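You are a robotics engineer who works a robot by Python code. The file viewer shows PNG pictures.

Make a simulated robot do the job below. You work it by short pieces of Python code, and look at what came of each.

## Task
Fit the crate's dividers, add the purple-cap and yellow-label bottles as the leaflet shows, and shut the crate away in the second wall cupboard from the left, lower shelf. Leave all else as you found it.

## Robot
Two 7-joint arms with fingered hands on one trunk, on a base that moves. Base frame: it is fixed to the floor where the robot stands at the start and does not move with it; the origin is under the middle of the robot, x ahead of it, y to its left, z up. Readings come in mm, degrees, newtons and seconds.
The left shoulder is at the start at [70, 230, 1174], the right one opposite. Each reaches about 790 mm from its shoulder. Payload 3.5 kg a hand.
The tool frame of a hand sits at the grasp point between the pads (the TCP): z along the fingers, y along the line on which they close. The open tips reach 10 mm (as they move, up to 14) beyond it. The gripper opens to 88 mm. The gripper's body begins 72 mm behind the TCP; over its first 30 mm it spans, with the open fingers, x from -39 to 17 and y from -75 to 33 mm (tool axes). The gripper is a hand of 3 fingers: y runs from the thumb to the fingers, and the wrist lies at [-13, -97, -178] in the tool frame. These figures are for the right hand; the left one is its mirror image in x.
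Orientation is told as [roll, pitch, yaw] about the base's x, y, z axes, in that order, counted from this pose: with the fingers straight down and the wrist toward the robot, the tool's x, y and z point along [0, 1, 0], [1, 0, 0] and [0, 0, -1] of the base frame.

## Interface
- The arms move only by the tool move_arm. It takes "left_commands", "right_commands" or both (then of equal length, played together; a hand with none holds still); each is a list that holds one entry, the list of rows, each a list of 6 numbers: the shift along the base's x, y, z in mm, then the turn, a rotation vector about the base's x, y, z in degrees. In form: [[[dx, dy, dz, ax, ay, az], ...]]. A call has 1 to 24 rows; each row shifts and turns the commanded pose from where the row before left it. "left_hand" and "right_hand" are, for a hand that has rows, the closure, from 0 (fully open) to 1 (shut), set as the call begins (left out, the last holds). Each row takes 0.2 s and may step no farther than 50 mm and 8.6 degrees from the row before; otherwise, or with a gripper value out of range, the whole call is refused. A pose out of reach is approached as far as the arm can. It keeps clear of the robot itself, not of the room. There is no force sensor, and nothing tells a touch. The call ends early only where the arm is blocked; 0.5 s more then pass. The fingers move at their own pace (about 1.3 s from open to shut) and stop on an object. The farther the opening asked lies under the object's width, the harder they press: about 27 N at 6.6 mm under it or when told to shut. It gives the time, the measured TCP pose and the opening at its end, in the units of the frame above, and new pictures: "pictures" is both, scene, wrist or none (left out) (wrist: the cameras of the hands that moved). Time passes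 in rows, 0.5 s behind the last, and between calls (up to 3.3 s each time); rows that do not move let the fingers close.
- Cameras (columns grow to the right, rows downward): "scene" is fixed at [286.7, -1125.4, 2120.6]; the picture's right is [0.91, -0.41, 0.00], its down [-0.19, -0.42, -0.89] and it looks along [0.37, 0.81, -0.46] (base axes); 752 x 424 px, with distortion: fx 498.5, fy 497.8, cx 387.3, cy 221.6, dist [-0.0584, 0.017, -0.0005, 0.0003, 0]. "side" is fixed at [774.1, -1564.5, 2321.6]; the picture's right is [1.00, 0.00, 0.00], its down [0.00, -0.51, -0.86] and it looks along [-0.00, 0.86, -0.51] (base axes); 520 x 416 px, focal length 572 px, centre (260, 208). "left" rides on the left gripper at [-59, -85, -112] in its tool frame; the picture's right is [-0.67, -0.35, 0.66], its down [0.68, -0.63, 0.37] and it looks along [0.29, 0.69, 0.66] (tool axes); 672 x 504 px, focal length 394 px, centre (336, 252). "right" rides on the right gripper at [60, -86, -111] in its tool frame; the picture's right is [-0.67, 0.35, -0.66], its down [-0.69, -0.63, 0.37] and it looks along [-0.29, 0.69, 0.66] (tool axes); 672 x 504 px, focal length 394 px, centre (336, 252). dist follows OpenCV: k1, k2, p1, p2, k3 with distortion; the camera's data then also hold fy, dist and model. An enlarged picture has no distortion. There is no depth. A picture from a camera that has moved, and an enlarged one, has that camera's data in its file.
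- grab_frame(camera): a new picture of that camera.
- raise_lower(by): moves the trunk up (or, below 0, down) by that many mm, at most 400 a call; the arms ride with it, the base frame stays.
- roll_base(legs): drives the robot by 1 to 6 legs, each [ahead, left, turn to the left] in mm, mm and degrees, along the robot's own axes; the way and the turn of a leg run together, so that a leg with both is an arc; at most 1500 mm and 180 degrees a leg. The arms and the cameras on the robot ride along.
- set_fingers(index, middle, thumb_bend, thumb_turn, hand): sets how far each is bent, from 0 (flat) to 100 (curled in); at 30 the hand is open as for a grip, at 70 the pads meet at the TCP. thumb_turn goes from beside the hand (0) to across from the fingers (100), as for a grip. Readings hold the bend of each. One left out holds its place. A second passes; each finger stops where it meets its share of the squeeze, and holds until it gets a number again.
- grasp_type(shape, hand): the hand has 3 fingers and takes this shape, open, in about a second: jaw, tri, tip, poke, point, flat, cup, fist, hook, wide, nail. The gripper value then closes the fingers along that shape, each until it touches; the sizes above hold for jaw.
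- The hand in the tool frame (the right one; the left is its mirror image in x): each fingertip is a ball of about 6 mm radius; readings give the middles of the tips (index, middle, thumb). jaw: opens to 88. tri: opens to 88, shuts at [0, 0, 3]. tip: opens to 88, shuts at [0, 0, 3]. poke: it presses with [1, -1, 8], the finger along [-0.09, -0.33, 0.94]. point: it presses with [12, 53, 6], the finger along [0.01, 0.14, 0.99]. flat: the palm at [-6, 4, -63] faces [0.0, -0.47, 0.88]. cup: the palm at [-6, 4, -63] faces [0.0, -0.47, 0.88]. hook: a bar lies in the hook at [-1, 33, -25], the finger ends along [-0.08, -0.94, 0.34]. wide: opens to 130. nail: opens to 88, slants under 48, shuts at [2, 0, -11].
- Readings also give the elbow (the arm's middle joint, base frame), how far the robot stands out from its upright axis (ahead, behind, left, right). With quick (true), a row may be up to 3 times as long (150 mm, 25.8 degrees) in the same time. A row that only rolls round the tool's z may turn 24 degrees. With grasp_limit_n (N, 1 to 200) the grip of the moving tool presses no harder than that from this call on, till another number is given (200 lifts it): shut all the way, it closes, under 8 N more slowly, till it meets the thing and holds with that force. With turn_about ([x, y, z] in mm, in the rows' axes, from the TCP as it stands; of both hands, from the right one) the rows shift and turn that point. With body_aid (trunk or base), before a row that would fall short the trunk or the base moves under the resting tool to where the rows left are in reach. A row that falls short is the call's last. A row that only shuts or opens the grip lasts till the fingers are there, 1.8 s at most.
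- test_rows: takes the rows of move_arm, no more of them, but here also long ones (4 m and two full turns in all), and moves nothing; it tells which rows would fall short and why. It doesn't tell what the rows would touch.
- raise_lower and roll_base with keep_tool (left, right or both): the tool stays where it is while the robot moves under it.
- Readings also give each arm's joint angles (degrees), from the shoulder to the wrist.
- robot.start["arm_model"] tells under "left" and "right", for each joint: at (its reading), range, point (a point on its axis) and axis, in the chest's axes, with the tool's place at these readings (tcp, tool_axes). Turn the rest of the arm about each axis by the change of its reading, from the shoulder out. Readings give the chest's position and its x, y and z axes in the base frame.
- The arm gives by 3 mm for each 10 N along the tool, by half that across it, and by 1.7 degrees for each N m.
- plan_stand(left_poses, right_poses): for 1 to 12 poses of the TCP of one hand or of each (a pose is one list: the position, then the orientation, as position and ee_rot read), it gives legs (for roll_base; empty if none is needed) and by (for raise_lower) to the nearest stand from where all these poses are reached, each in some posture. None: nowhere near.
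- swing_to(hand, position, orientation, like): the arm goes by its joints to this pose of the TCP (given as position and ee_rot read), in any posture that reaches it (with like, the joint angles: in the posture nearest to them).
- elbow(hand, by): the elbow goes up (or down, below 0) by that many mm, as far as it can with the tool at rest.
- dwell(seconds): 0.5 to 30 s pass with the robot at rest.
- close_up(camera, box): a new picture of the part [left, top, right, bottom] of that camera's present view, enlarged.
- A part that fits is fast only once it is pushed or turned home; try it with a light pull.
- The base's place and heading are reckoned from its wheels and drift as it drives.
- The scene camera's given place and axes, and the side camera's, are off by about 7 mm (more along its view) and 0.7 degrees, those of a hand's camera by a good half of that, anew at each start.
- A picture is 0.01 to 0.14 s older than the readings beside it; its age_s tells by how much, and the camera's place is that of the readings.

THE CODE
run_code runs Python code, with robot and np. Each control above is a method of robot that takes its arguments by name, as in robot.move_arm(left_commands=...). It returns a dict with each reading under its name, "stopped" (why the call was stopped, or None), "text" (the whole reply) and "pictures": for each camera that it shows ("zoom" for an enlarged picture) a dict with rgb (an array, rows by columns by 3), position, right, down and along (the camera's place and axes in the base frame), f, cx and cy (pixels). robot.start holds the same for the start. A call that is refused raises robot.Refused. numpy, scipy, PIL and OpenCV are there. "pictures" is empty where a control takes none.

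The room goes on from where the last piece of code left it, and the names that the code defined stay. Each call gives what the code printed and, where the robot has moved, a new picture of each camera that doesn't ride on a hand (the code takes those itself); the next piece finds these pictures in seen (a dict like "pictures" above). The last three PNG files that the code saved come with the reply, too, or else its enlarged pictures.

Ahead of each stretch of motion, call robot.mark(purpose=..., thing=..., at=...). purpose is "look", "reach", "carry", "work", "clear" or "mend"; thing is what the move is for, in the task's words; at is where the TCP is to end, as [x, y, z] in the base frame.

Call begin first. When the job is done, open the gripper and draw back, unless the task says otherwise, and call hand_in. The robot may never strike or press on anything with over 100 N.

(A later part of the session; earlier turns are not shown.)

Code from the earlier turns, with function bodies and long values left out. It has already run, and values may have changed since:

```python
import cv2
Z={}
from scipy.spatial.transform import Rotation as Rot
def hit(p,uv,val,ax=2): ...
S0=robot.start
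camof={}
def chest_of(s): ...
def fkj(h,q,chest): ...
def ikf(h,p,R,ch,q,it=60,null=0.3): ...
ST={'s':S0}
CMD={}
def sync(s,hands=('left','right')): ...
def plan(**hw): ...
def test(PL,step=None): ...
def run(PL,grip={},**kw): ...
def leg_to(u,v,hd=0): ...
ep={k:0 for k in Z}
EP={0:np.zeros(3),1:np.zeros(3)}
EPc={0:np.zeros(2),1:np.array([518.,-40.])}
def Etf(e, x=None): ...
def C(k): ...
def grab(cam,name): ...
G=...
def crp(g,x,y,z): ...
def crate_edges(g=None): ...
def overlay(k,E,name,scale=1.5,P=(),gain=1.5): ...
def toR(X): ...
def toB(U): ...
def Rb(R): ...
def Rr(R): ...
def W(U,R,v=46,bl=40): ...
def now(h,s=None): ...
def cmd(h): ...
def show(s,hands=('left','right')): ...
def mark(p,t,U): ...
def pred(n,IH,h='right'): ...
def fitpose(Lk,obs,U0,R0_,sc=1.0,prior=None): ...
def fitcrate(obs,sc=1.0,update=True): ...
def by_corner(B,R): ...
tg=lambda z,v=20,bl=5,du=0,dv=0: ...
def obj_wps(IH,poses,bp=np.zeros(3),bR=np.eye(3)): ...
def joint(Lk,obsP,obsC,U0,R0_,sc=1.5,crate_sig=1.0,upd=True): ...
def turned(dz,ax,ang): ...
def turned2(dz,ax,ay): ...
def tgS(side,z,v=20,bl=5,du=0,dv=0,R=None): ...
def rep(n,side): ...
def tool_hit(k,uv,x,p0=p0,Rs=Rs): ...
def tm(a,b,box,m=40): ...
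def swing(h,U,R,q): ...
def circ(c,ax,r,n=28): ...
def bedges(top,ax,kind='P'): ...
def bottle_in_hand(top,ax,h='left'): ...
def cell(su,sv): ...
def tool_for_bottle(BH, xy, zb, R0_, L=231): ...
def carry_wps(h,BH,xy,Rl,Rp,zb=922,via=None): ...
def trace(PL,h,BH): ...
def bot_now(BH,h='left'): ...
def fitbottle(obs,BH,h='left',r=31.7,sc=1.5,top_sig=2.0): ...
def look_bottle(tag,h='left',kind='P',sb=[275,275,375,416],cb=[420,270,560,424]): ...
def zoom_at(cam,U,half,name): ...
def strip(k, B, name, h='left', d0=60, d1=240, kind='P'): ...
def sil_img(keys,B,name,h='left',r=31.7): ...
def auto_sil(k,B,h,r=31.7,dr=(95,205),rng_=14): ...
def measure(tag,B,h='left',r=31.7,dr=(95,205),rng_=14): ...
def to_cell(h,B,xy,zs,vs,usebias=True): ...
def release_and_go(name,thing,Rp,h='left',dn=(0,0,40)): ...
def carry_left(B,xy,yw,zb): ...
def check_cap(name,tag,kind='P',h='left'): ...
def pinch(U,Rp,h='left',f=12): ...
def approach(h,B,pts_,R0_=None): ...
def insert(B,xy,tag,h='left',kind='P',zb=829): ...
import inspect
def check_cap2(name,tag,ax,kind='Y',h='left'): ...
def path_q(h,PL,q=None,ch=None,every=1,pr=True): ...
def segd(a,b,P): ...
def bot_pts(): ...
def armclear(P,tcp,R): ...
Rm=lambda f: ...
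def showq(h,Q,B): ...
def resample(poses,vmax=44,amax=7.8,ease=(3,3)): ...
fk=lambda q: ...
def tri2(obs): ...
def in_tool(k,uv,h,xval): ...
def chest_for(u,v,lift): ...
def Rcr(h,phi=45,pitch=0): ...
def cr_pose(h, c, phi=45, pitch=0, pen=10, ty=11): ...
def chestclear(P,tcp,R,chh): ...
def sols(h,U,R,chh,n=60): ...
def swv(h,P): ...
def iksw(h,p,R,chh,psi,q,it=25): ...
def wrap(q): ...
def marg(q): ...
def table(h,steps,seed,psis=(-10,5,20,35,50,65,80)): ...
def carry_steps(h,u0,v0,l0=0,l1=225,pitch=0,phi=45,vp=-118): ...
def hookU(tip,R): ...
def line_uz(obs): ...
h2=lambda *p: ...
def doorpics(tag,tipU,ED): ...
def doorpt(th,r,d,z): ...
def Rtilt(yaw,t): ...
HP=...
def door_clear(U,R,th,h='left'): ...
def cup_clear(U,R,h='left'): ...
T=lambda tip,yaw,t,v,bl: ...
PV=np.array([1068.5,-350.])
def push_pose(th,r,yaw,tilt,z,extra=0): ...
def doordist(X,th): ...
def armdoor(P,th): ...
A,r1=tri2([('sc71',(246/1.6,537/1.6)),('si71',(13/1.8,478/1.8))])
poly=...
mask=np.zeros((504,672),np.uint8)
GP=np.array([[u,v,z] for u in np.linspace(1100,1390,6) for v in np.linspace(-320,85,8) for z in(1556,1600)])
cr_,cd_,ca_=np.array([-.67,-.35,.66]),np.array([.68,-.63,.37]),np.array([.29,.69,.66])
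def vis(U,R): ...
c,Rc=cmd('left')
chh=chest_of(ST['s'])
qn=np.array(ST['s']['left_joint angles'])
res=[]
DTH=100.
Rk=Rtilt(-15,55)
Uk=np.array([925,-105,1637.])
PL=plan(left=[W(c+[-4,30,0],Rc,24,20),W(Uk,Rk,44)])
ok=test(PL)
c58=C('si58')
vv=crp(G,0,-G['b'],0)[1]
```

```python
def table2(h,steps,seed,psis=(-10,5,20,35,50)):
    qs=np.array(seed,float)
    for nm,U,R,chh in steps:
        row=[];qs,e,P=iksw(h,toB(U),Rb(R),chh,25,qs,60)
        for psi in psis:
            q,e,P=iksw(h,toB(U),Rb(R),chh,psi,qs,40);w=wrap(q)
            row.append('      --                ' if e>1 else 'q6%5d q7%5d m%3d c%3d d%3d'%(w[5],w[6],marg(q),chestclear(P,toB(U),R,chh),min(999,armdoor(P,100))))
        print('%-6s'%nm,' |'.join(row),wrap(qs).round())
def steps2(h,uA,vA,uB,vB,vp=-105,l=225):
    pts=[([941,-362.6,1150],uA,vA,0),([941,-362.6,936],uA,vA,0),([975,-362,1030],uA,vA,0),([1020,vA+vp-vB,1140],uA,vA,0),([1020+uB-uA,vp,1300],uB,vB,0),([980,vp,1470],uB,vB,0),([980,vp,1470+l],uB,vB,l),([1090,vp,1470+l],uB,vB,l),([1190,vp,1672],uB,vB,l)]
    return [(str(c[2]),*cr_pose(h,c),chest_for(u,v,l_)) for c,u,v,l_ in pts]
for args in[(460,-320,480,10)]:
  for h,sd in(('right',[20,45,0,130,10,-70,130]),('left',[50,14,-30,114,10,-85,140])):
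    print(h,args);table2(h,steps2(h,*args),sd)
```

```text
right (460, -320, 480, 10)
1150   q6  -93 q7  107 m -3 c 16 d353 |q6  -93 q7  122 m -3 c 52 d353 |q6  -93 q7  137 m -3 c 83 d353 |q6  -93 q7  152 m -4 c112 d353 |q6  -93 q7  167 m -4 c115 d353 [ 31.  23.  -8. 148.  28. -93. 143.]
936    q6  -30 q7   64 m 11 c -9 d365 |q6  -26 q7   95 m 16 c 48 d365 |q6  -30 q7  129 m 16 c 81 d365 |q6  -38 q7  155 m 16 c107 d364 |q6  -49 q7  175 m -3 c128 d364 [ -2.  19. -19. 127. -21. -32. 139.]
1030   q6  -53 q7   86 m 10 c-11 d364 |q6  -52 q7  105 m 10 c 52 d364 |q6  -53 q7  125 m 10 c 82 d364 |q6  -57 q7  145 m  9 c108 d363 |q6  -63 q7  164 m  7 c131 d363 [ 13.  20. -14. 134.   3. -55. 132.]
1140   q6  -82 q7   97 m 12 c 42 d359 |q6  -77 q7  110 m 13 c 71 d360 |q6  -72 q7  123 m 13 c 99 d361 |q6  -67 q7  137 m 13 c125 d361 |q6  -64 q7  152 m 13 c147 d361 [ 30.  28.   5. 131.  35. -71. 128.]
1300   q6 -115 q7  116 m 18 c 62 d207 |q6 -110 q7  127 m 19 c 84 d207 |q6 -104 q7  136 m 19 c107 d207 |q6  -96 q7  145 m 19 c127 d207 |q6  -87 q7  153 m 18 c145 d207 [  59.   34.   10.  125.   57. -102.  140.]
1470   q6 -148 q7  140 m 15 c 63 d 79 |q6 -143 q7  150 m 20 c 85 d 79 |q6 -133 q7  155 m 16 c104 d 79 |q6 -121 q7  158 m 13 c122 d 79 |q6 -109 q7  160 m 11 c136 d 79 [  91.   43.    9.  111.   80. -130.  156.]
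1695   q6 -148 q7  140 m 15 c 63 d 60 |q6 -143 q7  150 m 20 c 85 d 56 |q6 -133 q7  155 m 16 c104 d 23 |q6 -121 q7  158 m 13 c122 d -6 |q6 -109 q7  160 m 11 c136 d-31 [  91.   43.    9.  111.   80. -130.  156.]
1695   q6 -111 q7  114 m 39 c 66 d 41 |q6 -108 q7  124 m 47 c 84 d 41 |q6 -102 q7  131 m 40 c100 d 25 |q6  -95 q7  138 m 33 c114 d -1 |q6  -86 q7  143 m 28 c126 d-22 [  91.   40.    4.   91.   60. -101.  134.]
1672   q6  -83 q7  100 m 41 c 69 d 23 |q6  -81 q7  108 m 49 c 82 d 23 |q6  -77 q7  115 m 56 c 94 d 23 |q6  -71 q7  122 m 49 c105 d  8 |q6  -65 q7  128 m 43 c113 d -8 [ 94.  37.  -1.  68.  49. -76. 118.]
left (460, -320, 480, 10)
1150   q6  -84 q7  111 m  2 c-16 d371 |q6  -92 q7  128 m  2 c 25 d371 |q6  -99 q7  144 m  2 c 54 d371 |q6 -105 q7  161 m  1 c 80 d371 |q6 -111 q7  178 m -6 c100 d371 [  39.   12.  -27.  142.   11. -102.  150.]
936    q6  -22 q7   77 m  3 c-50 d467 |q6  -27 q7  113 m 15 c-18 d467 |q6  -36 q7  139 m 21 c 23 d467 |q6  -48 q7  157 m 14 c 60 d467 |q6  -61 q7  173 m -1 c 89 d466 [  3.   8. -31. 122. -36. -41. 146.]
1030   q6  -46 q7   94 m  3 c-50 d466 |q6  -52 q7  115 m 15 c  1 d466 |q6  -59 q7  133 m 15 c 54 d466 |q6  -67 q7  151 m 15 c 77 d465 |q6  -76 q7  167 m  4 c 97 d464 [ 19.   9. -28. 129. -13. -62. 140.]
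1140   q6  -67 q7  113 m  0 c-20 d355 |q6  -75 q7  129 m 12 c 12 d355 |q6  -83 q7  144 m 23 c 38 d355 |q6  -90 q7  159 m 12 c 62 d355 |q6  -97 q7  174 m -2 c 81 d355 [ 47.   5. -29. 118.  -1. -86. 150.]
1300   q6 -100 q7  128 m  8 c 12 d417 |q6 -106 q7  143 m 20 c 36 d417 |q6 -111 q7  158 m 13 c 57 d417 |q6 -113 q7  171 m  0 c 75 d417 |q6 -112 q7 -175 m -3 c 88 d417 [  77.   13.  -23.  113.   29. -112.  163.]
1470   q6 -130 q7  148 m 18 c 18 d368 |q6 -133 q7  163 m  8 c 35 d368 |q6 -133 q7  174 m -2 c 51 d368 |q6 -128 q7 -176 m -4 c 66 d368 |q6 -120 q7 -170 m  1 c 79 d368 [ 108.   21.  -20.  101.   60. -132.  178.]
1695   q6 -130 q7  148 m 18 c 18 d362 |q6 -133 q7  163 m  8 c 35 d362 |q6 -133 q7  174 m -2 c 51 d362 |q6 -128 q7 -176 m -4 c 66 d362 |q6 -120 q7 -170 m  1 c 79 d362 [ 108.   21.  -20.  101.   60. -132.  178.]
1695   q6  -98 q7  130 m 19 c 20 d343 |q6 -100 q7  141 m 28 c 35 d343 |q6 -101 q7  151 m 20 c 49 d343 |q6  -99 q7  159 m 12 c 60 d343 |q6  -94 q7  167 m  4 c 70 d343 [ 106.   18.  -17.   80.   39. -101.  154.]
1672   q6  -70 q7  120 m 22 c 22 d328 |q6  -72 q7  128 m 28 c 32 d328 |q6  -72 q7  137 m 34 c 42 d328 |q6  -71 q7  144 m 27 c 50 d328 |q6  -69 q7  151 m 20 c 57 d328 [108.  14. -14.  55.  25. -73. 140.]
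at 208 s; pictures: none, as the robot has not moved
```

```python
SA=(460,-320);s=ST['s'];chh=chest_of(s);baseU=toR(np.r_[s['robot x, y, heading'][:2],0]);cp0,cR0=chh;print(baseU)
shift=np.array([SA[0]-baseU[0],SA[1]-baseU[1],0])
def hover(h,du=70,dv=65,z=1180):
    sg=1 if h=='right' else -1;U,R=cr_pose(h,[941.4,-362.6,z]);return U+[du,-sg*dv,0],R
def handpts(U,R,h): return [(U+R@(np.array(p,float)*([1,1,1] if h=='left' else [-1,1,1])),r) for p,r in HP]
def swingpath(h,q0,q1,chh):
    for f in np.linspace(0,1,11):
        q=q0+(q1-q0)*f;a,b,P,A,J=fkj(h,q,chh);U,R=toR(a),Rr(b);hp=handpts(U,R,h)
        L=(np.array([toB(p) for p,r in hp])-chh[0])@chh[1];hd=(np.linalg.norm(np.maximum(np.abs(L-[55,0,260])-[75,95,65],0),axis=1)-[r for p,r in hp]).min()
        print(q.round(),U.round(),'minz',round(min(p[2]-r for p,r in hp)),'maxu',round(max(p[0]+r for p,r in hp)),'door',round(door_clear(U,R,100,h).min()),'cup',round(cup_clear(U,R,h)),'head',round(hd),'chest',round(chestclear(P,a,b,chh)))
UhL,RhL=hover('left');qL,e,P=iksw('left',toB(UhL-shift),Rb(RhL),chh,25,[47,5,-29,118,-1,-86,150],60);print(UhL-shift,qL.round(),e)
swingpath('left',np.array(s['left_joint angles']),qL,chh)
chA=chest_for(SA[0],SA[1],0)
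UhR,RhR=hover('right');qR,e,P=iksw('right',toB(UhR),Rb(RhR),chA,20,[30,28,5,131,35,-71,128],60);print(UhR,qR.round(),e)
swingpath('right',np.array(s['right_joint angles']),qR,chA)
```

```text
[519.6 -39.2   0. ]
[1061.1   87.2 1189. ] [ 43.  21. -10. 132.  25. -89. 142.] 0
[157.  34. -64.  66.  95. -98. -92.] [ 920. -104. 1638.] minz 1564 maxu 947 door 224 cup 144 head 111 chest 82
[146.  33. -59.  73.  88. -97. -69.] [ 974. -111. 1572.] minz 1508 maxu 997 door 197 cup 94 head 81 chest 73
[135.  32. -54.  79.  81. -96. -45.] [1014. -113. 1502.] minz 1451 maxu 1033 door 185 cup 73 head 75 chest 65
[123.  30. -48.  86.  74. -95. -22.] [1040. -113. 1435.] minz 1383 maxu 1056 door 194 cup 95 head 90 chest 62
[112.  29. -43.  93.  67. -94.   2.] [1056. -109. 1372.] minz 1320 maxu 1073 door 217 cup 146 head 115 chest 65
[100.  28. -37.  99.  60. -93.  25.] [1064. -102. 1320.] minz 1276 maxu 1085 door 249 cup 169 head 137 chest 72
[ 89.  26. -32. 106.  53. -93.  49.] [1067.  -90. 1278.] minz 1250 maxu 1093 door 291 cup 190 head 153 chest 81
[ 78.  25. -26. 112.  46. -92.  72.] [1068.  -67. 1248.] minz 1216 maxu 1101 door 341 cup 218 head 162 chest 86
[ 66.  24. -21. 119.  39. -91.  96.] [1070.  -31. 1226.] minz 1198 maxu 1106 door 404 cup 246 head 169 chest 88
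[ 55.  22. -15. 126.  32. -90. 119.] [1069.   20. 1208.] minz 1161 maxu 1105 door 451 cup 285 head 181 chest 88
[ 43.  21. -10. 132.  25. -89. 142.] [1061.   87. 1189.] minz 1124 maxu 1093 door 516 cup 314 head 197 chest 87
[1001.5 -531.5 1189. ] [ 37.  24.   8. 132.  40. -83. 128.] 0
[  -6.   69.   46.   90.  -74.   74. -134.] [ 889. -832. 1175.] minz 1128 maxu 927 door 554 cup 376 head 483 chest 180
[  -2.   64.   42.   94.  -63.   58. -108.] [ 912. -826. 1212.] minz 1109 maxu 948 door 532 cup 343 head 486 chest 177
[  3.  60.  38.  98. -51.  42. -82.] [ 927. -831. 1241.] minz 1092 maxu 963 door 532 cup 310 head 479 chest 172
[  7.  55.  34. 102. -40.  27. -56.] [ 941. -839. 1254.] minz 1080 maxu 975 door 525 cup 295 head 465 chest 166
[ 11.  51.  30. 107. -28.  11. -29.] [ 959. -840. 1248.] minz 1073 maxu 987 door 506 cup 281 head 443 chest 159
[ 16.  47.  27. 111. -17.  -5.  -3.] [ 981. -824. 1232.] minz 1071 maxu 1003 door 491 cup 278 head 416 chest 151
[ 20.  42.  23. 115.  -5. -21.  23.] [1002. -788. 1212.] minz 1075 maxu 1019 door 478 cup 279 head 386 chest 142
[ 24.  38.  19. 120.   6. -36.  50.] [1019. -734. 1196.] minz 1082 maxu 1034 door 463 cup 286 head 353 chest 132
[ 28.  33.  15. 124.  17. -52.  76.] [1025. -668. 1188.] minz 1094 maxu 1045 door 401 cup 299 head 317 chest 121
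[ 33.  29.  11. 128.  29. -68. 102.] [1019. -599. 1187.] minz 1108 maxu 1046 door 353 cup 316 head 279 chest 110
[ 37.  24.   8. 132.  40. -83. 128.] [1001. -532. 1189.] minz 1124 maxu 1033 door 320 cup 333 head 240 chest 99
at 208 s; pictures: none, as the robot has not moved
```

```python
q0=np.array(s['left_joint angles']);fs=np.linspace(0,1,200)
F=[fkj('left',q0+(qL-q0)*f,chh)[:2] for f in fs]
p0,R0c=CMD['left'];pe,Re=toB(UhL-shift),Rb(RhL)
poses=[]
for f,(a,b) in zip(fs,F):
    d=(p0-F[0][0])*(1-f)+(pe-F[-1][0])*f+Rb(np.eye(3))@np.array([-35*np.sin(np.pi*f),0,0])
    dR=Rot.from_rotvec(Rot.from_matrix(R0c@F[0][1].T).as_rotvec()*(1-f)+Rot.from_matrix(Re@F[-1][1].T).as_rotvec()*f).as_matrix()
    poses.append((a+d,dR@b))
PL={'left':resample(poses,vmax=60,amax=15,ease=(2,2))};ok=test(PL);o=path_q('left',PL,every=3)
print(min(cup_clear(toR(a),Rr(b)) for a,b in PL['left']))
if ok:
    mark('reach','crate',UhL-shift)
    s=run(PL,quick=True)
```

```text
21 rows: every row is in reach
left fingertips at the last pose, as now bent (base frame): [[1060.0, 247.0, 1194.0], [1060.0, 247.0, 1180.0], [1022.0, 199.0, 1189.0]]
[ 940. -108. 1617.] z [ 0.8 -0.2  0.6] elb [ 742.  168. 1436.] wr [ 742.  -69. 1600.] [153.  33. -61.  68.  92. -98. -84.] 0
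[ 994. -114. 1510.] z [0.9 0.1 0.3] elb [ 803.  181. 1387.] wr [ 796.  -72. 1524.] [138.  33. -56.  81.  84. -97. -45.] 0
[1023. -112. 1397.] z [ 1.   0.2 -0.1] elb [ 849.  209. 1326.] wr [ 833.  -54. 1441.] [123.  35. -53.  95.  75. -93.   0.] 0
[1032. -102. 1313.] z [ 0.9  0.1 -0.5] elb [ 876.  243. 1257.] wr [ 855.  -21. 1371.] [108.  37. -49. 107.  65. -90.  42.] 0
[1039.  -77. 1258.] z [ 0.7 -0.3 -0.7] elb [ 882.  277. 1173.] wr [ 870.   23. 1308.] [ 91.  38. -42. 116.  54. -90.  80.] 0
[1051.  -28. 1224.] z [ 0.6 -0.6 -0.5] elb [ 861.  296. 1067.] wr [ 877.   74. 1249.] [ 70.  34. -29. 124.  42. -92. 111.] 0
[1061.   49. 1199.] z [ 0.7 -0.7 -0.2] elb [804. 260. 952.] wr [ 873.  125. 1196.] [ 49.  20. -12. 130.  29. -91. 128.] 0
[1061.   87. 1189.] z [ 0.7 -0.7  0. ] elb [773. 219. 915.] wr [ 867.  144. 1176.] [ 42.   9.  -4. 132.  24. -89. 129.] 0
86.78221178496923
left at [1061.5   88.6 1188.8] z [ 0.71  -0.705 -0.002] y [0.705 0.71  0.002] gap 47.6 err [ 0.4  1.5 -0.2] [0.1 0.  0.2] 
   q [45.5, 30.5, -15.2, 133.0, 26.7, -90.5, 153.4] elbow [792.5 315.4 959.7] tips [[-4.8, 29.8, 4.1], [8.9, 29.9, 3.8], [-0.2, -31.0, 3.2]] bend [48.0, 48.0, 48.0, 100.0]
at 214 s; pictures: scene, side
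```

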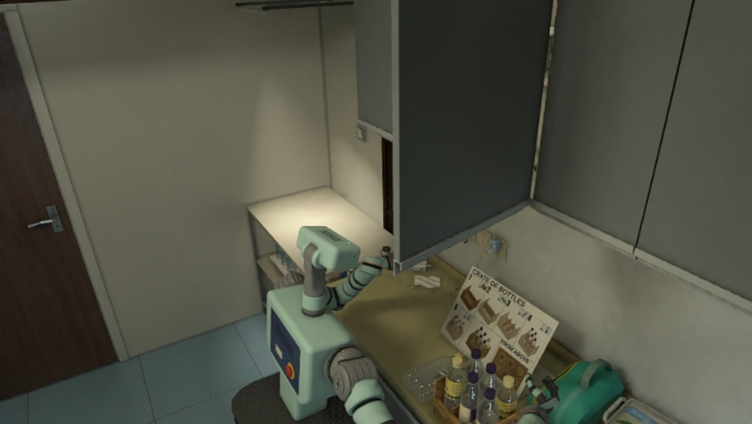

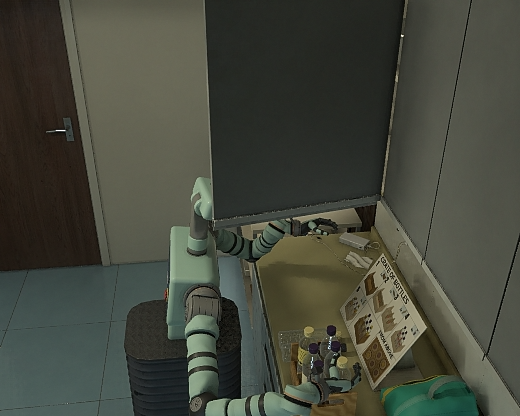

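```python
FP=[np.array([460+270*np.cos(a),-320+300*np.sin(a),0]) for a in np.radians(np.arange(0,361,15))];FE=list(zip(FP[:-1],FP[1:]))
overlay('R0',FE,'a.png',1.4,gain=1.5);overlay('L0',FE,'b.png',1.4,gain=1.5)
Z['side0']=S0['pictures']['side'];camof['side0']='side';ep['side0']=0;overlay('side0',FE,'c.png',1.8,gain=1.3)
print(leg_to(460,-320));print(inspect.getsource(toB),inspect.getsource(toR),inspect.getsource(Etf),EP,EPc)
```

```text
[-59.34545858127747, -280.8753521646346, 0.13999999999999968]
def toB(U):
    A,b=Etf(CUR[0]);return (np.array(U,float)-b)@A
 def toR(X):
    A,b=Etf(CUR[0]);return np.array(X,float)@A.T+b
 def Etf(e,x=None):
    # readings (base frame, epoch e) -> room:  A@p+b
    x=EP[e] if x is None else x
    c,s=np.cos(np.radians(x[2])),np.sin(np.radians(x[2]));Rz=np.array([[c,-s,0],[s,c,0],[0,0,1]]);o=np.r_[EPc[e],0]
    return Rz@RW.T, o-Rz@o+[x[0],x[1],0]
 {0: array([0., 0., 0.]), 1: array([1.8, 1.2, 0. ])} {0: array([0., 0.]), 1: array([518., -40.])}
at 214 s; pictures: a.png, b.png, c.png
```

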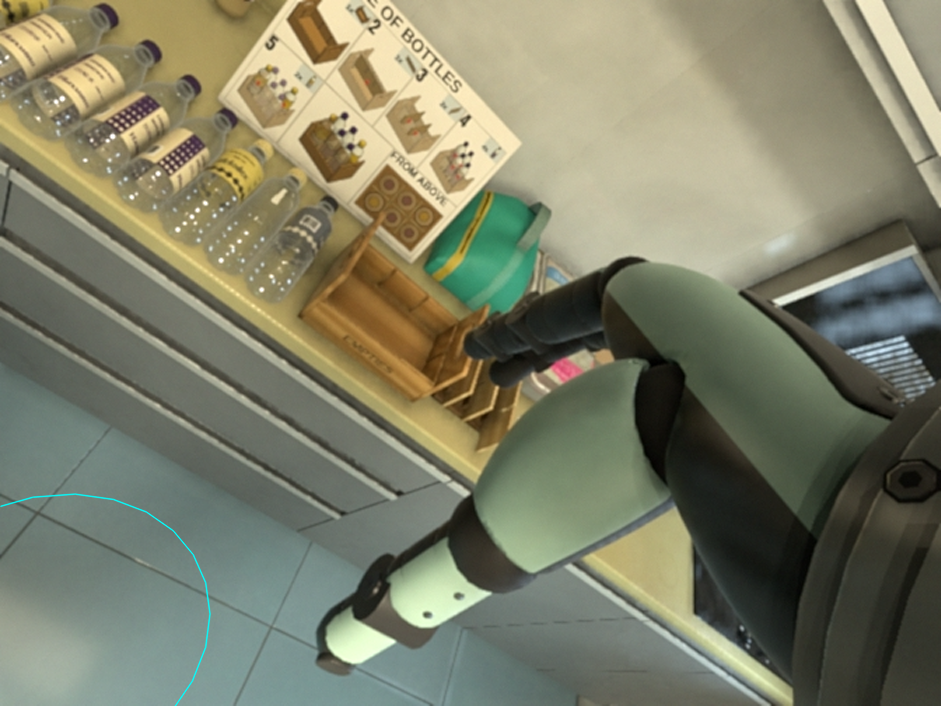

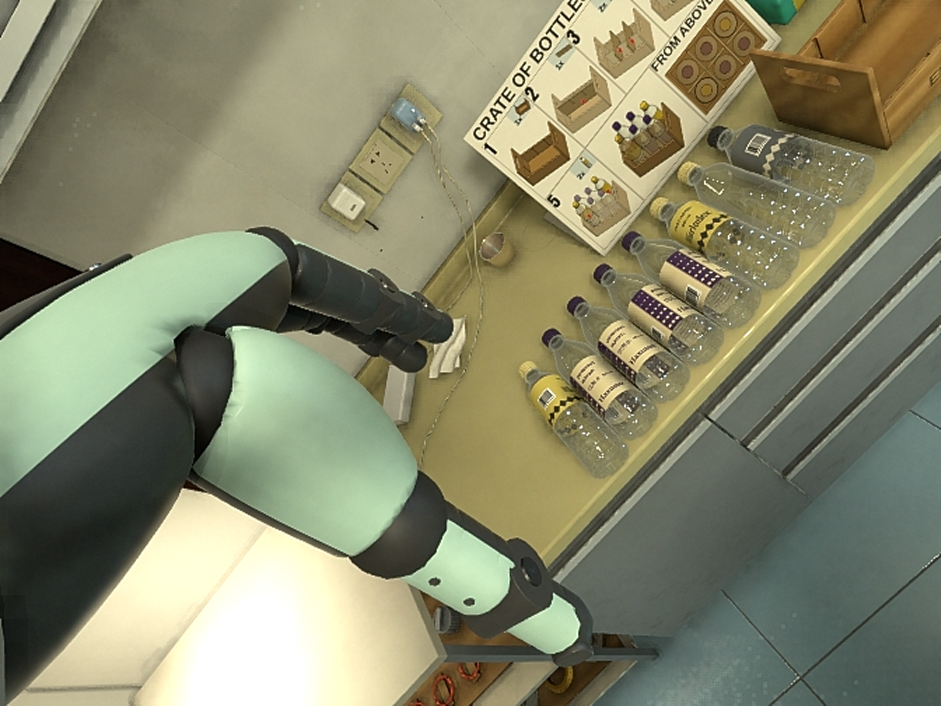

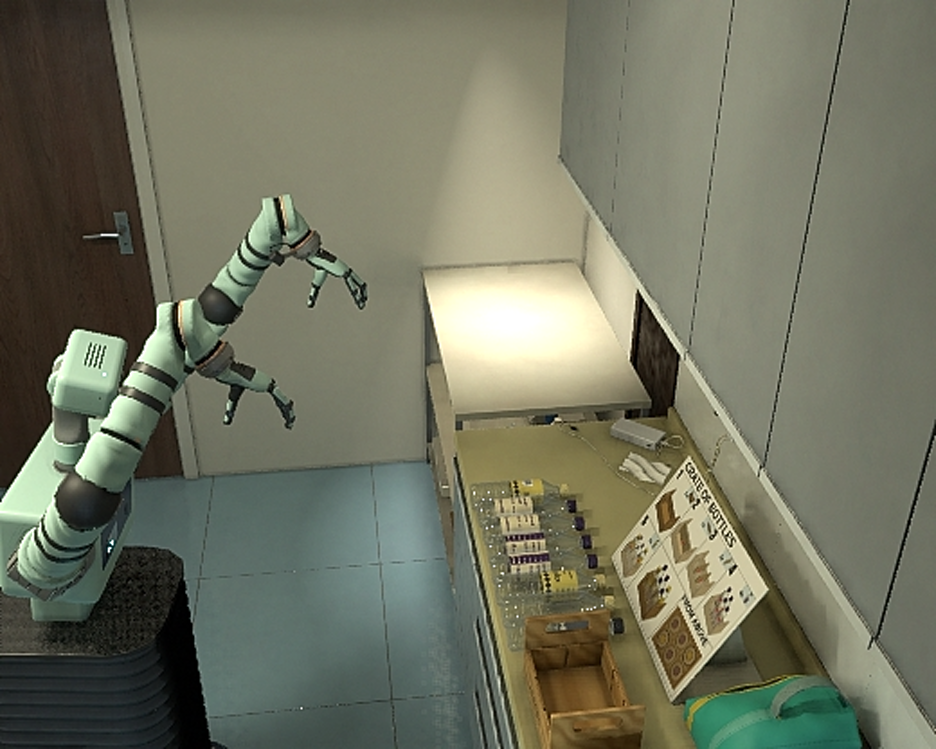

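```python
mark('reach','crate',UhR)
s=robot.roll_base(legs=[leg_to(460,-320)]);sync(s);print(s['stopped'],s['robot x, y, heading'],toR(np.r_[s['robot x, y, heading'][:2],0]));show(s,['left','right'])
if not s['stopped']:
    s=swing('right',UhR,RhR,qR)
    for h in('left','right'):
        s=robot.set_fingers(index=45,middle=66,thumb_bend=15,thumb_turn=0,hand=h);ST['s']=s;show(s,[h])
    grab('left','L74');grab('right','R74')
    overlay('L74',crate_edges(),'a.png',1.6,gain=1.4);overlay('R74',crate_edges(),'b.png',1.6,gain=1.4)
    zoom_at('scene',[950,-362,1120],75,'sc74');overlay('sc74',[],'c.png',1.7,gain=1.4)
```

```text
None [494.2, -249.1, 7.7] [ 459.2 -310.6    0. ]
left at [1003.  -187.  1189.4] z [ 0.713 -0.701  0.002] y [0.701 0.713 0.003] gap 47.6 err [0. 0. 0.] [0. 0. 0.] 
   q [45.4, 30.5, -15.2, 133.1, 26.7, -90.5, 153.4] elbow [728.6  40.  960. ] tips [[-4.8, 29.8, 4.1], [8.9, 29.9, 3.8], [-0.2, -31.0, 3.2]] bend [48.0, 48.0, 48.0, 100.0]
right at [ 897.5 -826.9 1173.8] z [0.416 0.899 0.135] y [ 0.835 -0.319 -0.448] gap 45.6 err [0. 0. 0.] [0. 0. 0.] 
   q [-5.8, 68.6, 45.8, 89.4, -74.2, 73.7, -134.6] elbow [ 504.3 -837.8 1056.8] tips [[5.9, 29.6, 3.8], [-9.2, 29.0, 2.5], [-0.3, -29.9, 2.1]] bend [49.0, 49.0, 50.0, 100.0]
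right at [1000.5 -531.5 1187.8] z [ 0.708  0.706 -0.005] y [ 0.706 -0.708 -0.   ] gap 45.6 err [-1.   0.  -1.2] [-0.2  0.2 -0.1] 
   q [38.4, 68.2, -13.9, 134.0, 32.7, -68.7, 170.9] elbow [ 659.  -809.6 1067.9] tips [[5.9, 29.6, 3.8], [-9.2, 29.0, 2.5], [-0.3, -29.9, 2.1]] bend [49.0, 49.0, 50.0, 100.0]
left at [1003.  -186.5 1189.4] z [ 0.713 -0.701  0.002] y [0.701 0.713 0.003] gap 79.4 err [-0.   0.5  0. ] [0. 0. 0.] 
   q [45.6, 30.3, -15.2, 133.2, 26.8, -90.9, 153.4] elbow [733.   41.6 960.6] tips [[-5.7, 32.8, 3.9], [9.5, 12.2, 4.0], [-18.0, -59.4, -4.0]] bend [45.0, 64.0, 21.0, 87.0]
right at [1000.6 -531.5 1187.8] z [ 0.708  0.706 -0.005] y [ 0.706 -0.708 -0.   ] gap 77.0 err [-0.9  0.  -1.2] [-0.2  0.2 -0.1] 
   q [38.4, 68.2, -13.9, 134.0, 32.7, -68.7, 170.9] elbow [ 659.  -809.6 1067.9] tips [[4.9, 33.2, 2.9], [-10.1, 13.3, 4.0], [14.2, -59.1, -3.0]] bend [46.0, 62.0, 12.0, 90.0]
at 224 s; pictures: scene, side, a.png, b.png, c.png
```

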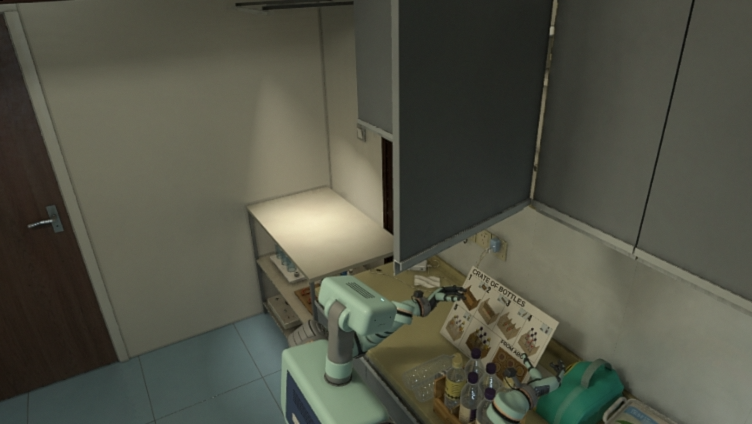

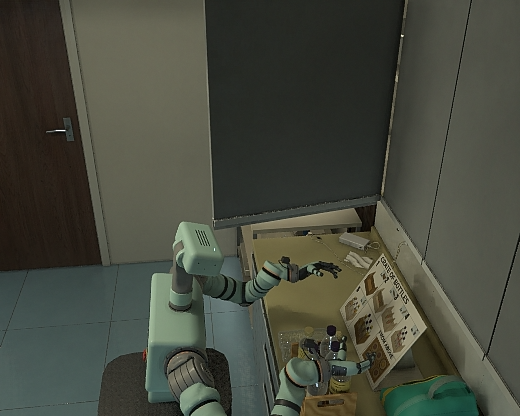

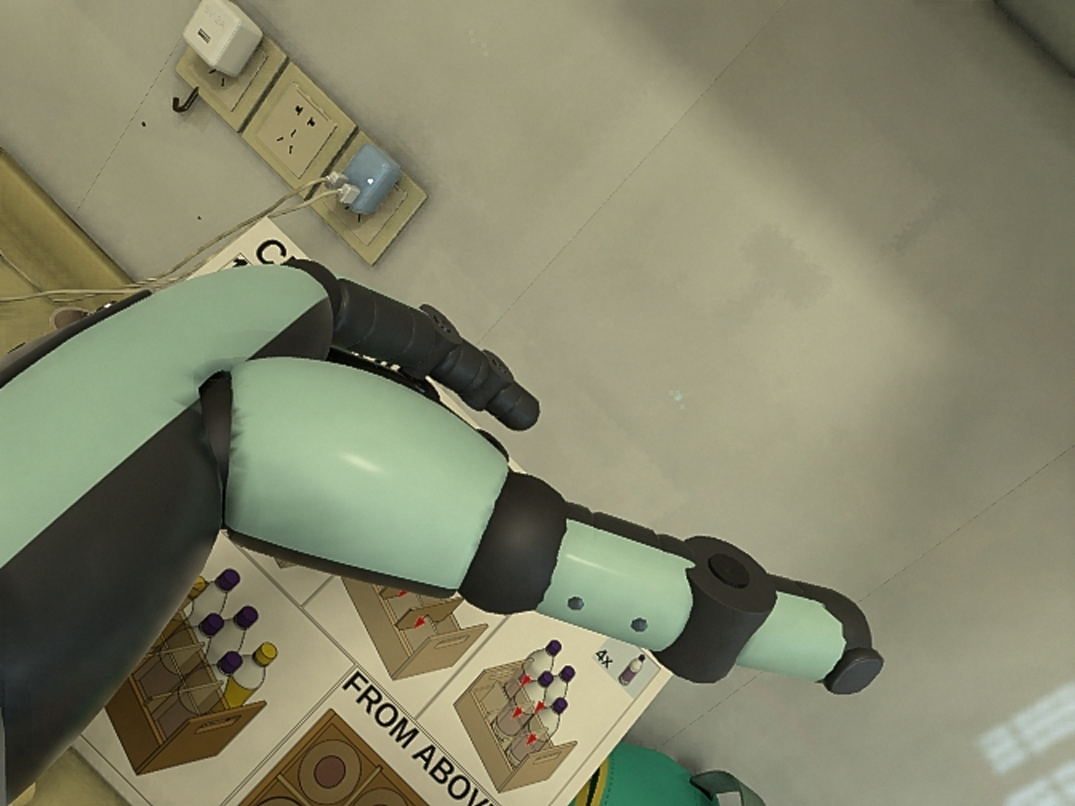

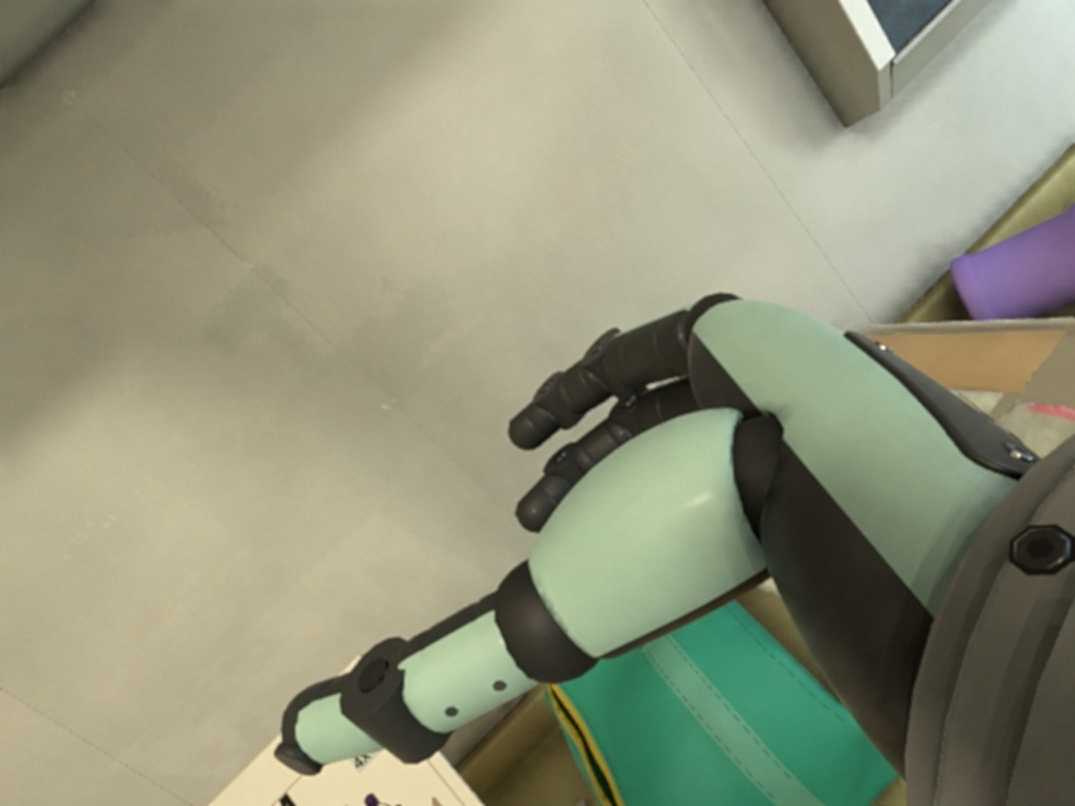

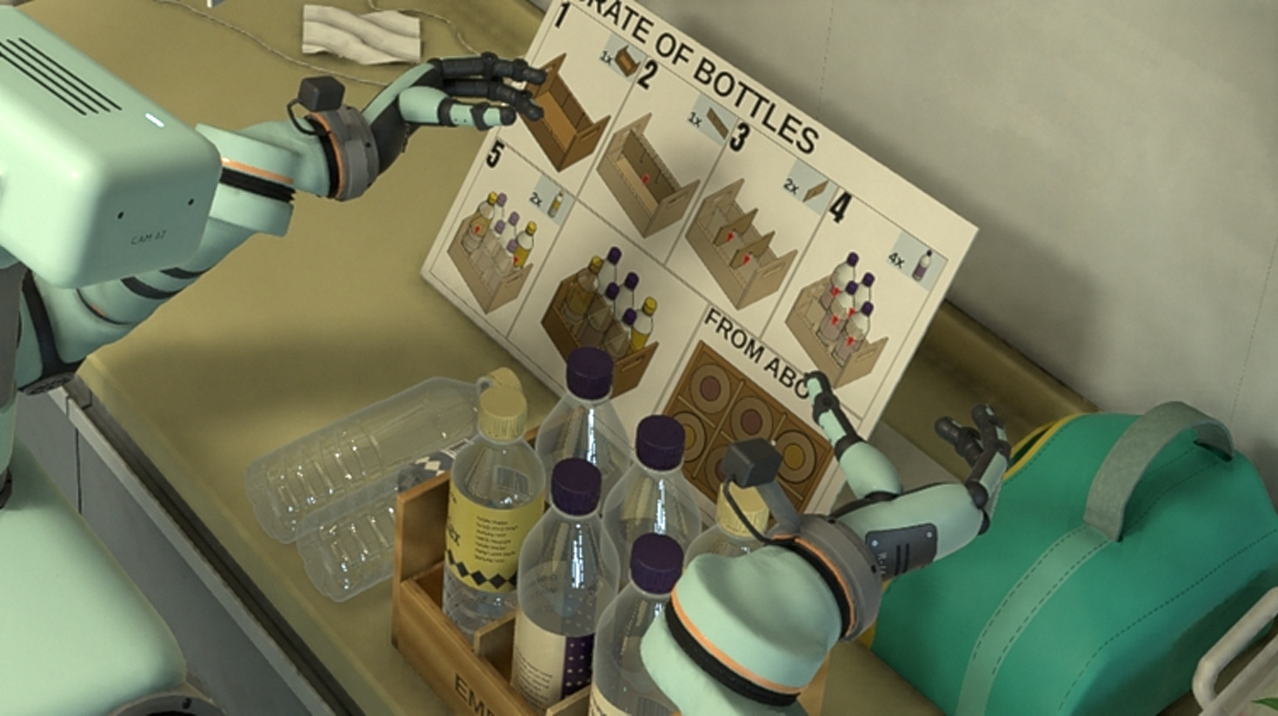

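```python
r=robot.grab_frame(camera='left');print(r['text'][:1500]);print(ST['s']['text'])
```

```text
taken
t: 223.7
left_position: [1017.1, -55.0, 1189.4]
left_ee_rot: [-90.1, -0.2, 53.0]
left_finger_gap: 85.3
left_shape: fingers
left_bend: [45.0, 66.0, 14.0, 69.0]
left_fingertips: [[-5.7, 32.8, 3.9], [9.4, 10.6, 4.6], [-39.3, -60.2, -10.4]]
left_joint angles: [45.6, 30.3, -15.2, 133.2, 26.8, -90.9, 153.4]
left_elbow: [719.6, 135.8, 960.6]
right_position: [1059.8, -397.4, 1187.8]
right_ee_rot: [89.7, 0.0, -37.6]
right_finger_gap: 77.0
right_shape: fingers
right_bend: [46.0, 62.0, 12.0, 90.0]
right_fingertips: [[4.9, 33.2, 2.9], [-10.1, 13.3, 4.0], [14.2, -59.1, -3.0]]
right_joint angles: [38.4, 68.2, -13.9, 134.0, 32.7, -68.7, 170.9]
right_elbow: [757.4, -717.7, 1067.9]
trunk travel left (down, up): [-227.0, 227.0]
robot x, y, heading: [494.2, -248.9, 7.7]
stands out: [577.0, 258.0, 423.0, 573.0]
chest position: [509.9, -248.4, 1149.7]
chest axes: [[0.9811, 0.1334, -0.1403], [-0.1346, 0.9909, 0.0006], [0.1391, 0.0183, 0.9901]]
at 224 s; pictures: none, as the robot has not moved
```

```python
s=ST['s'];baseU=toR(np.r_[s['robot x, y, heading'][:2],0]);cp0,cR0=chest_of(s);print(baseU)
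def both(c,dv=0,v=40,bl=30,phi=45):
    o={}
    for h in('left','right'):
        sg=1 if h=='right' else -1;U,R=cr_pose(h,c,phi=phi);o[h]=W(U+[0,-sg*dv,0],R,v,bl)
    return o
def plan2(ws): return plan(left=[w['left'] for w in ws],right=[w['right'] for w in ws])
def fulltest(uB,vB,vp=-105,l=225,ufin=1188):
    d=np.array([uB-baseU[0],vB-baseU[1],0])
    ws=[both([960,-362.6,960],50),both([941,-362.6,936],30),both([941,-362.6,936]),both([975,-362,1030]),both([1020,vp-d[1],1140]),both([1020,vp-d[1],1300]),both(np.array([982,vp,1690-l])-d),both(np.array([ufin,vp,1690-l])-d),both(np.array([ufin,vp,1668-l])-d)]
    return test(plan2(ws))
for uB,vB in[(465,-10),(480,10),(450,-30)]: print(uB,vB,fulltest(uB,vB))
```

```text
[ 459.3 -310.4    0. ]
28 rows: every row is in reach
left fingertips at the last pose, as now bent (base frame): [[1223.0, -123.0, 1456.0], [1209.0, -142.0, 1442.0], [1155.0, -189.0, 1490.0]]
right fingertips at the last pose, as now bent (base frame): [[1255.0, -371.0, 1457.0], [1241.0, -358.0, 1442.0], [1179.0, -319.0, 1467.0]]
465 -10 True
28 rows: every row is in reach
left fingertips at the last pose, as now bent (base frame): [[1210.0, -145.0, 1456.0], [1196.0, -163.0, 1442.0], [1142.0, -210.0, 1490.0]]
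right fingertips at the last pose, as now bent (base frame): [[1243.0, -393.0, 1457.0], [1228.0, -380.0, 1442.0], [1166.0, -341.0, 1467.0]]
480 10 True
28 rows: every row is in reach
left fingertips at the last pose, as now bent (base frame): [[1235.0, -102.0, 1456.0], [1221.0, -120.0, 1442.0], [1167.0, -167.0, 1490.0]]
right fingertips at the last pose, as now bent (base frame): [[1268.0, -349.0, 1457.0], [1253.0, -337.0, 1442.0], [1191.0, -298.0, 1467.0]]
450 -30 True
at 224 s; pictures: scene, side
```

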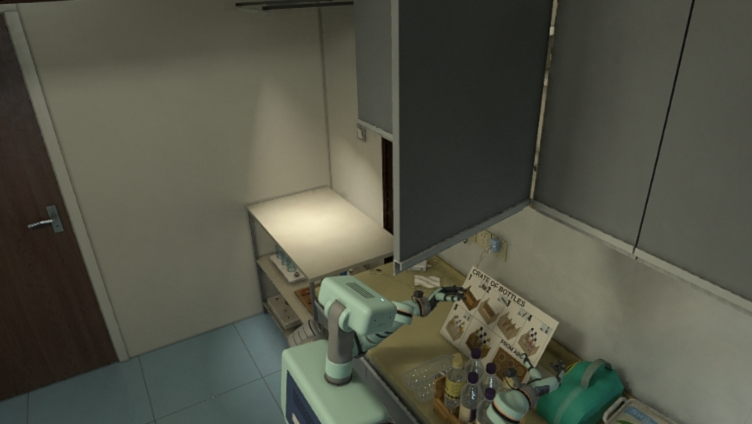

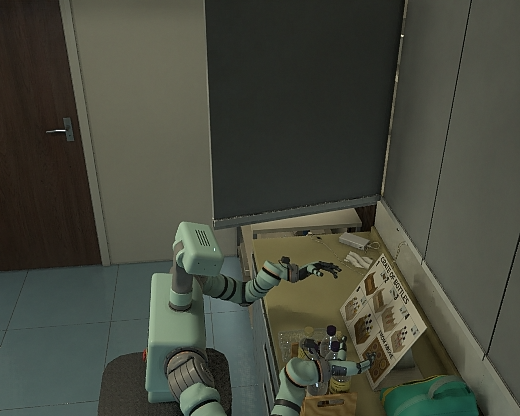

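```python
w1=both([980,-362.6,1100],62,v=11)
mark('reach','crate',cr_pose('right',[941.4,-362.6,936])[0])
PL=plan2([w1])
if test(PL):
    s=run(PL)
    print(s['left_bend'],s['right_bend'])
```

```text
10 rows: every row is in reach
left fingertips at the last pose, as now bent (base frame): [[1009.0, -46.0, 1113.0], [995.0, -64.0, 1099.0], [941.0, -111.0, 1147.0]]
right fingertips at the last pose, as now bent (base frame): [[1057.0, -416.0, 1114.0], [1043.0, -404.0, 1099.0], [981.0, -365.0, 1124.0]]
left at [ 968.4 -198.3 1108.6] z [ 0.707 -0.707  0.002] y [0.707 0.707 0.002] gap 99.9 err [-1.7 -1.7 -0.4] [-0.  -0.1 -0. ] 
   q [28.5, 23.5, -20.2, 137.6, 9.3, -78.2, 146.6] elbow [653.7  24.8 895.9] tips [[-5.7, 32.8, 3.9], [9.4, 10.6, 4.6], [-74.6, -49.9, -35.2]] bend [45.0, 66.0, 19.0, 34.0]
right at [ 970.4 -527.7 1108.8] z [ 0.708  0.706 -0.003] y [ 0.706 -0.708  0.   ] gap 84.0 err [ 0.3  0.8 -0.2] [-0.1  0.1 -0.1] 
   q [18.7, 46.0, -5.9, 138.7, 20.7, -63.4, 151.4] elbow [ 606.  -758.1  946.7] tips [[4.9, 33.2, 2.9], [-8.7, 10.8, 2.7], [40.4, -58.6, -9.5]] bend [46.0, 66.0, 17.0, 69.0]
[45.0, 66.0, 19.0, 34.0] [46.0, 66.0, 17.0, 69.0]
at 226 s; pictures: scene, side
```

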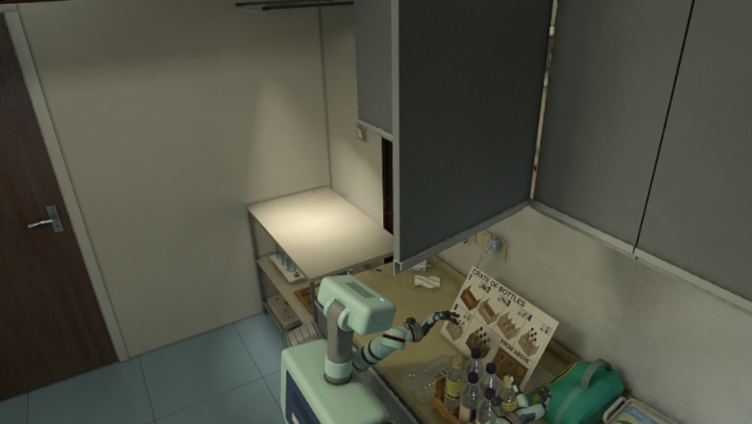

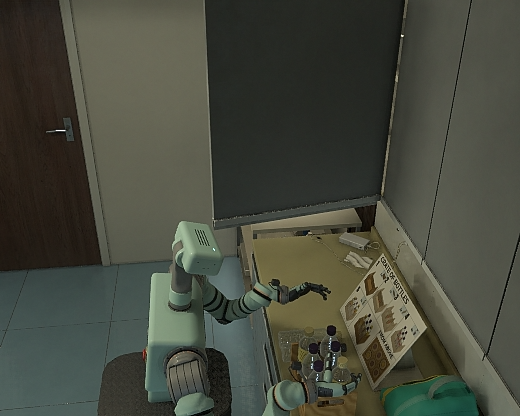

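```python
PL=plan2([both([950,-362.6,1000],60,v=12),both([941.4,-362.6,936],48,v=10)])
def slot_edges(g=G):
    E=[]
    for sv in(1,-1):
        pts=[(-34,122.9),(34,122.9),(42.5,115),(42.5,103),(34,95.2),(-34,95.2),(-42.5,103),(-42.5,115),(-34,122.9)]
        Q=[crp(g,x,sv*g['b'],z) for x,z in pts];E+=list(zip(Q[:-1],Q[1:]))
        Q=[crp(g,x,sv*g['b'],z) for x,z in[(-g['a'],0),(-g['a'],g['He']),(g['a'],g['He']),(g['a'],0)]];E+=list(zip(Q[:-1],Q[1:]))
    return E
def tipsU(h):
    p,R=now(h);return [p+R@np.array(t) for t in ST['s'][h+'_fingertips']]
if test(PL):
    s=run(PL)
    for h,k,f in(('left','L75','a.png'),('right','R75','b.png')):
        grab(h,k);overlay(k,slot_edges(),f,2,P=tipsU(h),gain=1.4)
    zoom_at('side',[900,-362,930],55,'si75');overlay('si75',slot_edges(),'c.png',2.2,P=tipsU('left')+tipsU('right'),gain=1.4)
```

```text
17 rows: every row is in reach
left fingertips at the last pose, as now bent (base frame): [[972.0, -65.0, 949.0], [958.0, -84.0, 935.0], [890.0, -107.0, 1018.0]]
right fingertips at the last pose, as now bent (base frame): [[1017.0, -407.0, 950.0], [1000.0, -394.0, 936.0], [936.0, -361.0, 985.0]]
left at [ 930.9 -212.2  944.6] z [ 0.707 -0.707  0.002] y [ 0.707  0.707 -0.   ] gap 116.9 err [-0.6 -1.5 -0.4] [-0.1 -0.1 -0. ] 
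   q [2.0, 16.4, -28.0, 125.6, -31.2, -39.9, 148.7] elbow [507.1   2.2 849.7] tips [[-5.7, 32.8, 3.9], [9.4, 10.6, 4.6], [-91.2, -32.1, -71.6]] bend [45.0, 66.0, 23.0, 0.0]
right at [ 931.8 -513.9  945.7] z [ 0.708  0.706 -0.003] y [ 0.706 -0.708  0.   ] gap 104.3 err [0.3 0.7 0.7] [-0.1  0.1 -0.1] 
   q [-4.9, 25.7, -12.1, 128.0, -14.6, -28.2, 139.1] elbow [ 474.7 -677.7  874.5] tips [[4.9, 33.2, 2.9], [-8.7, 10.8, 2.7], [79.9, -46.8, -44.4]] bend [46.0, 66.0, 9.0, 29.0]
at 230 s; pictures: scene, side, a.png, b.png, c.png
```

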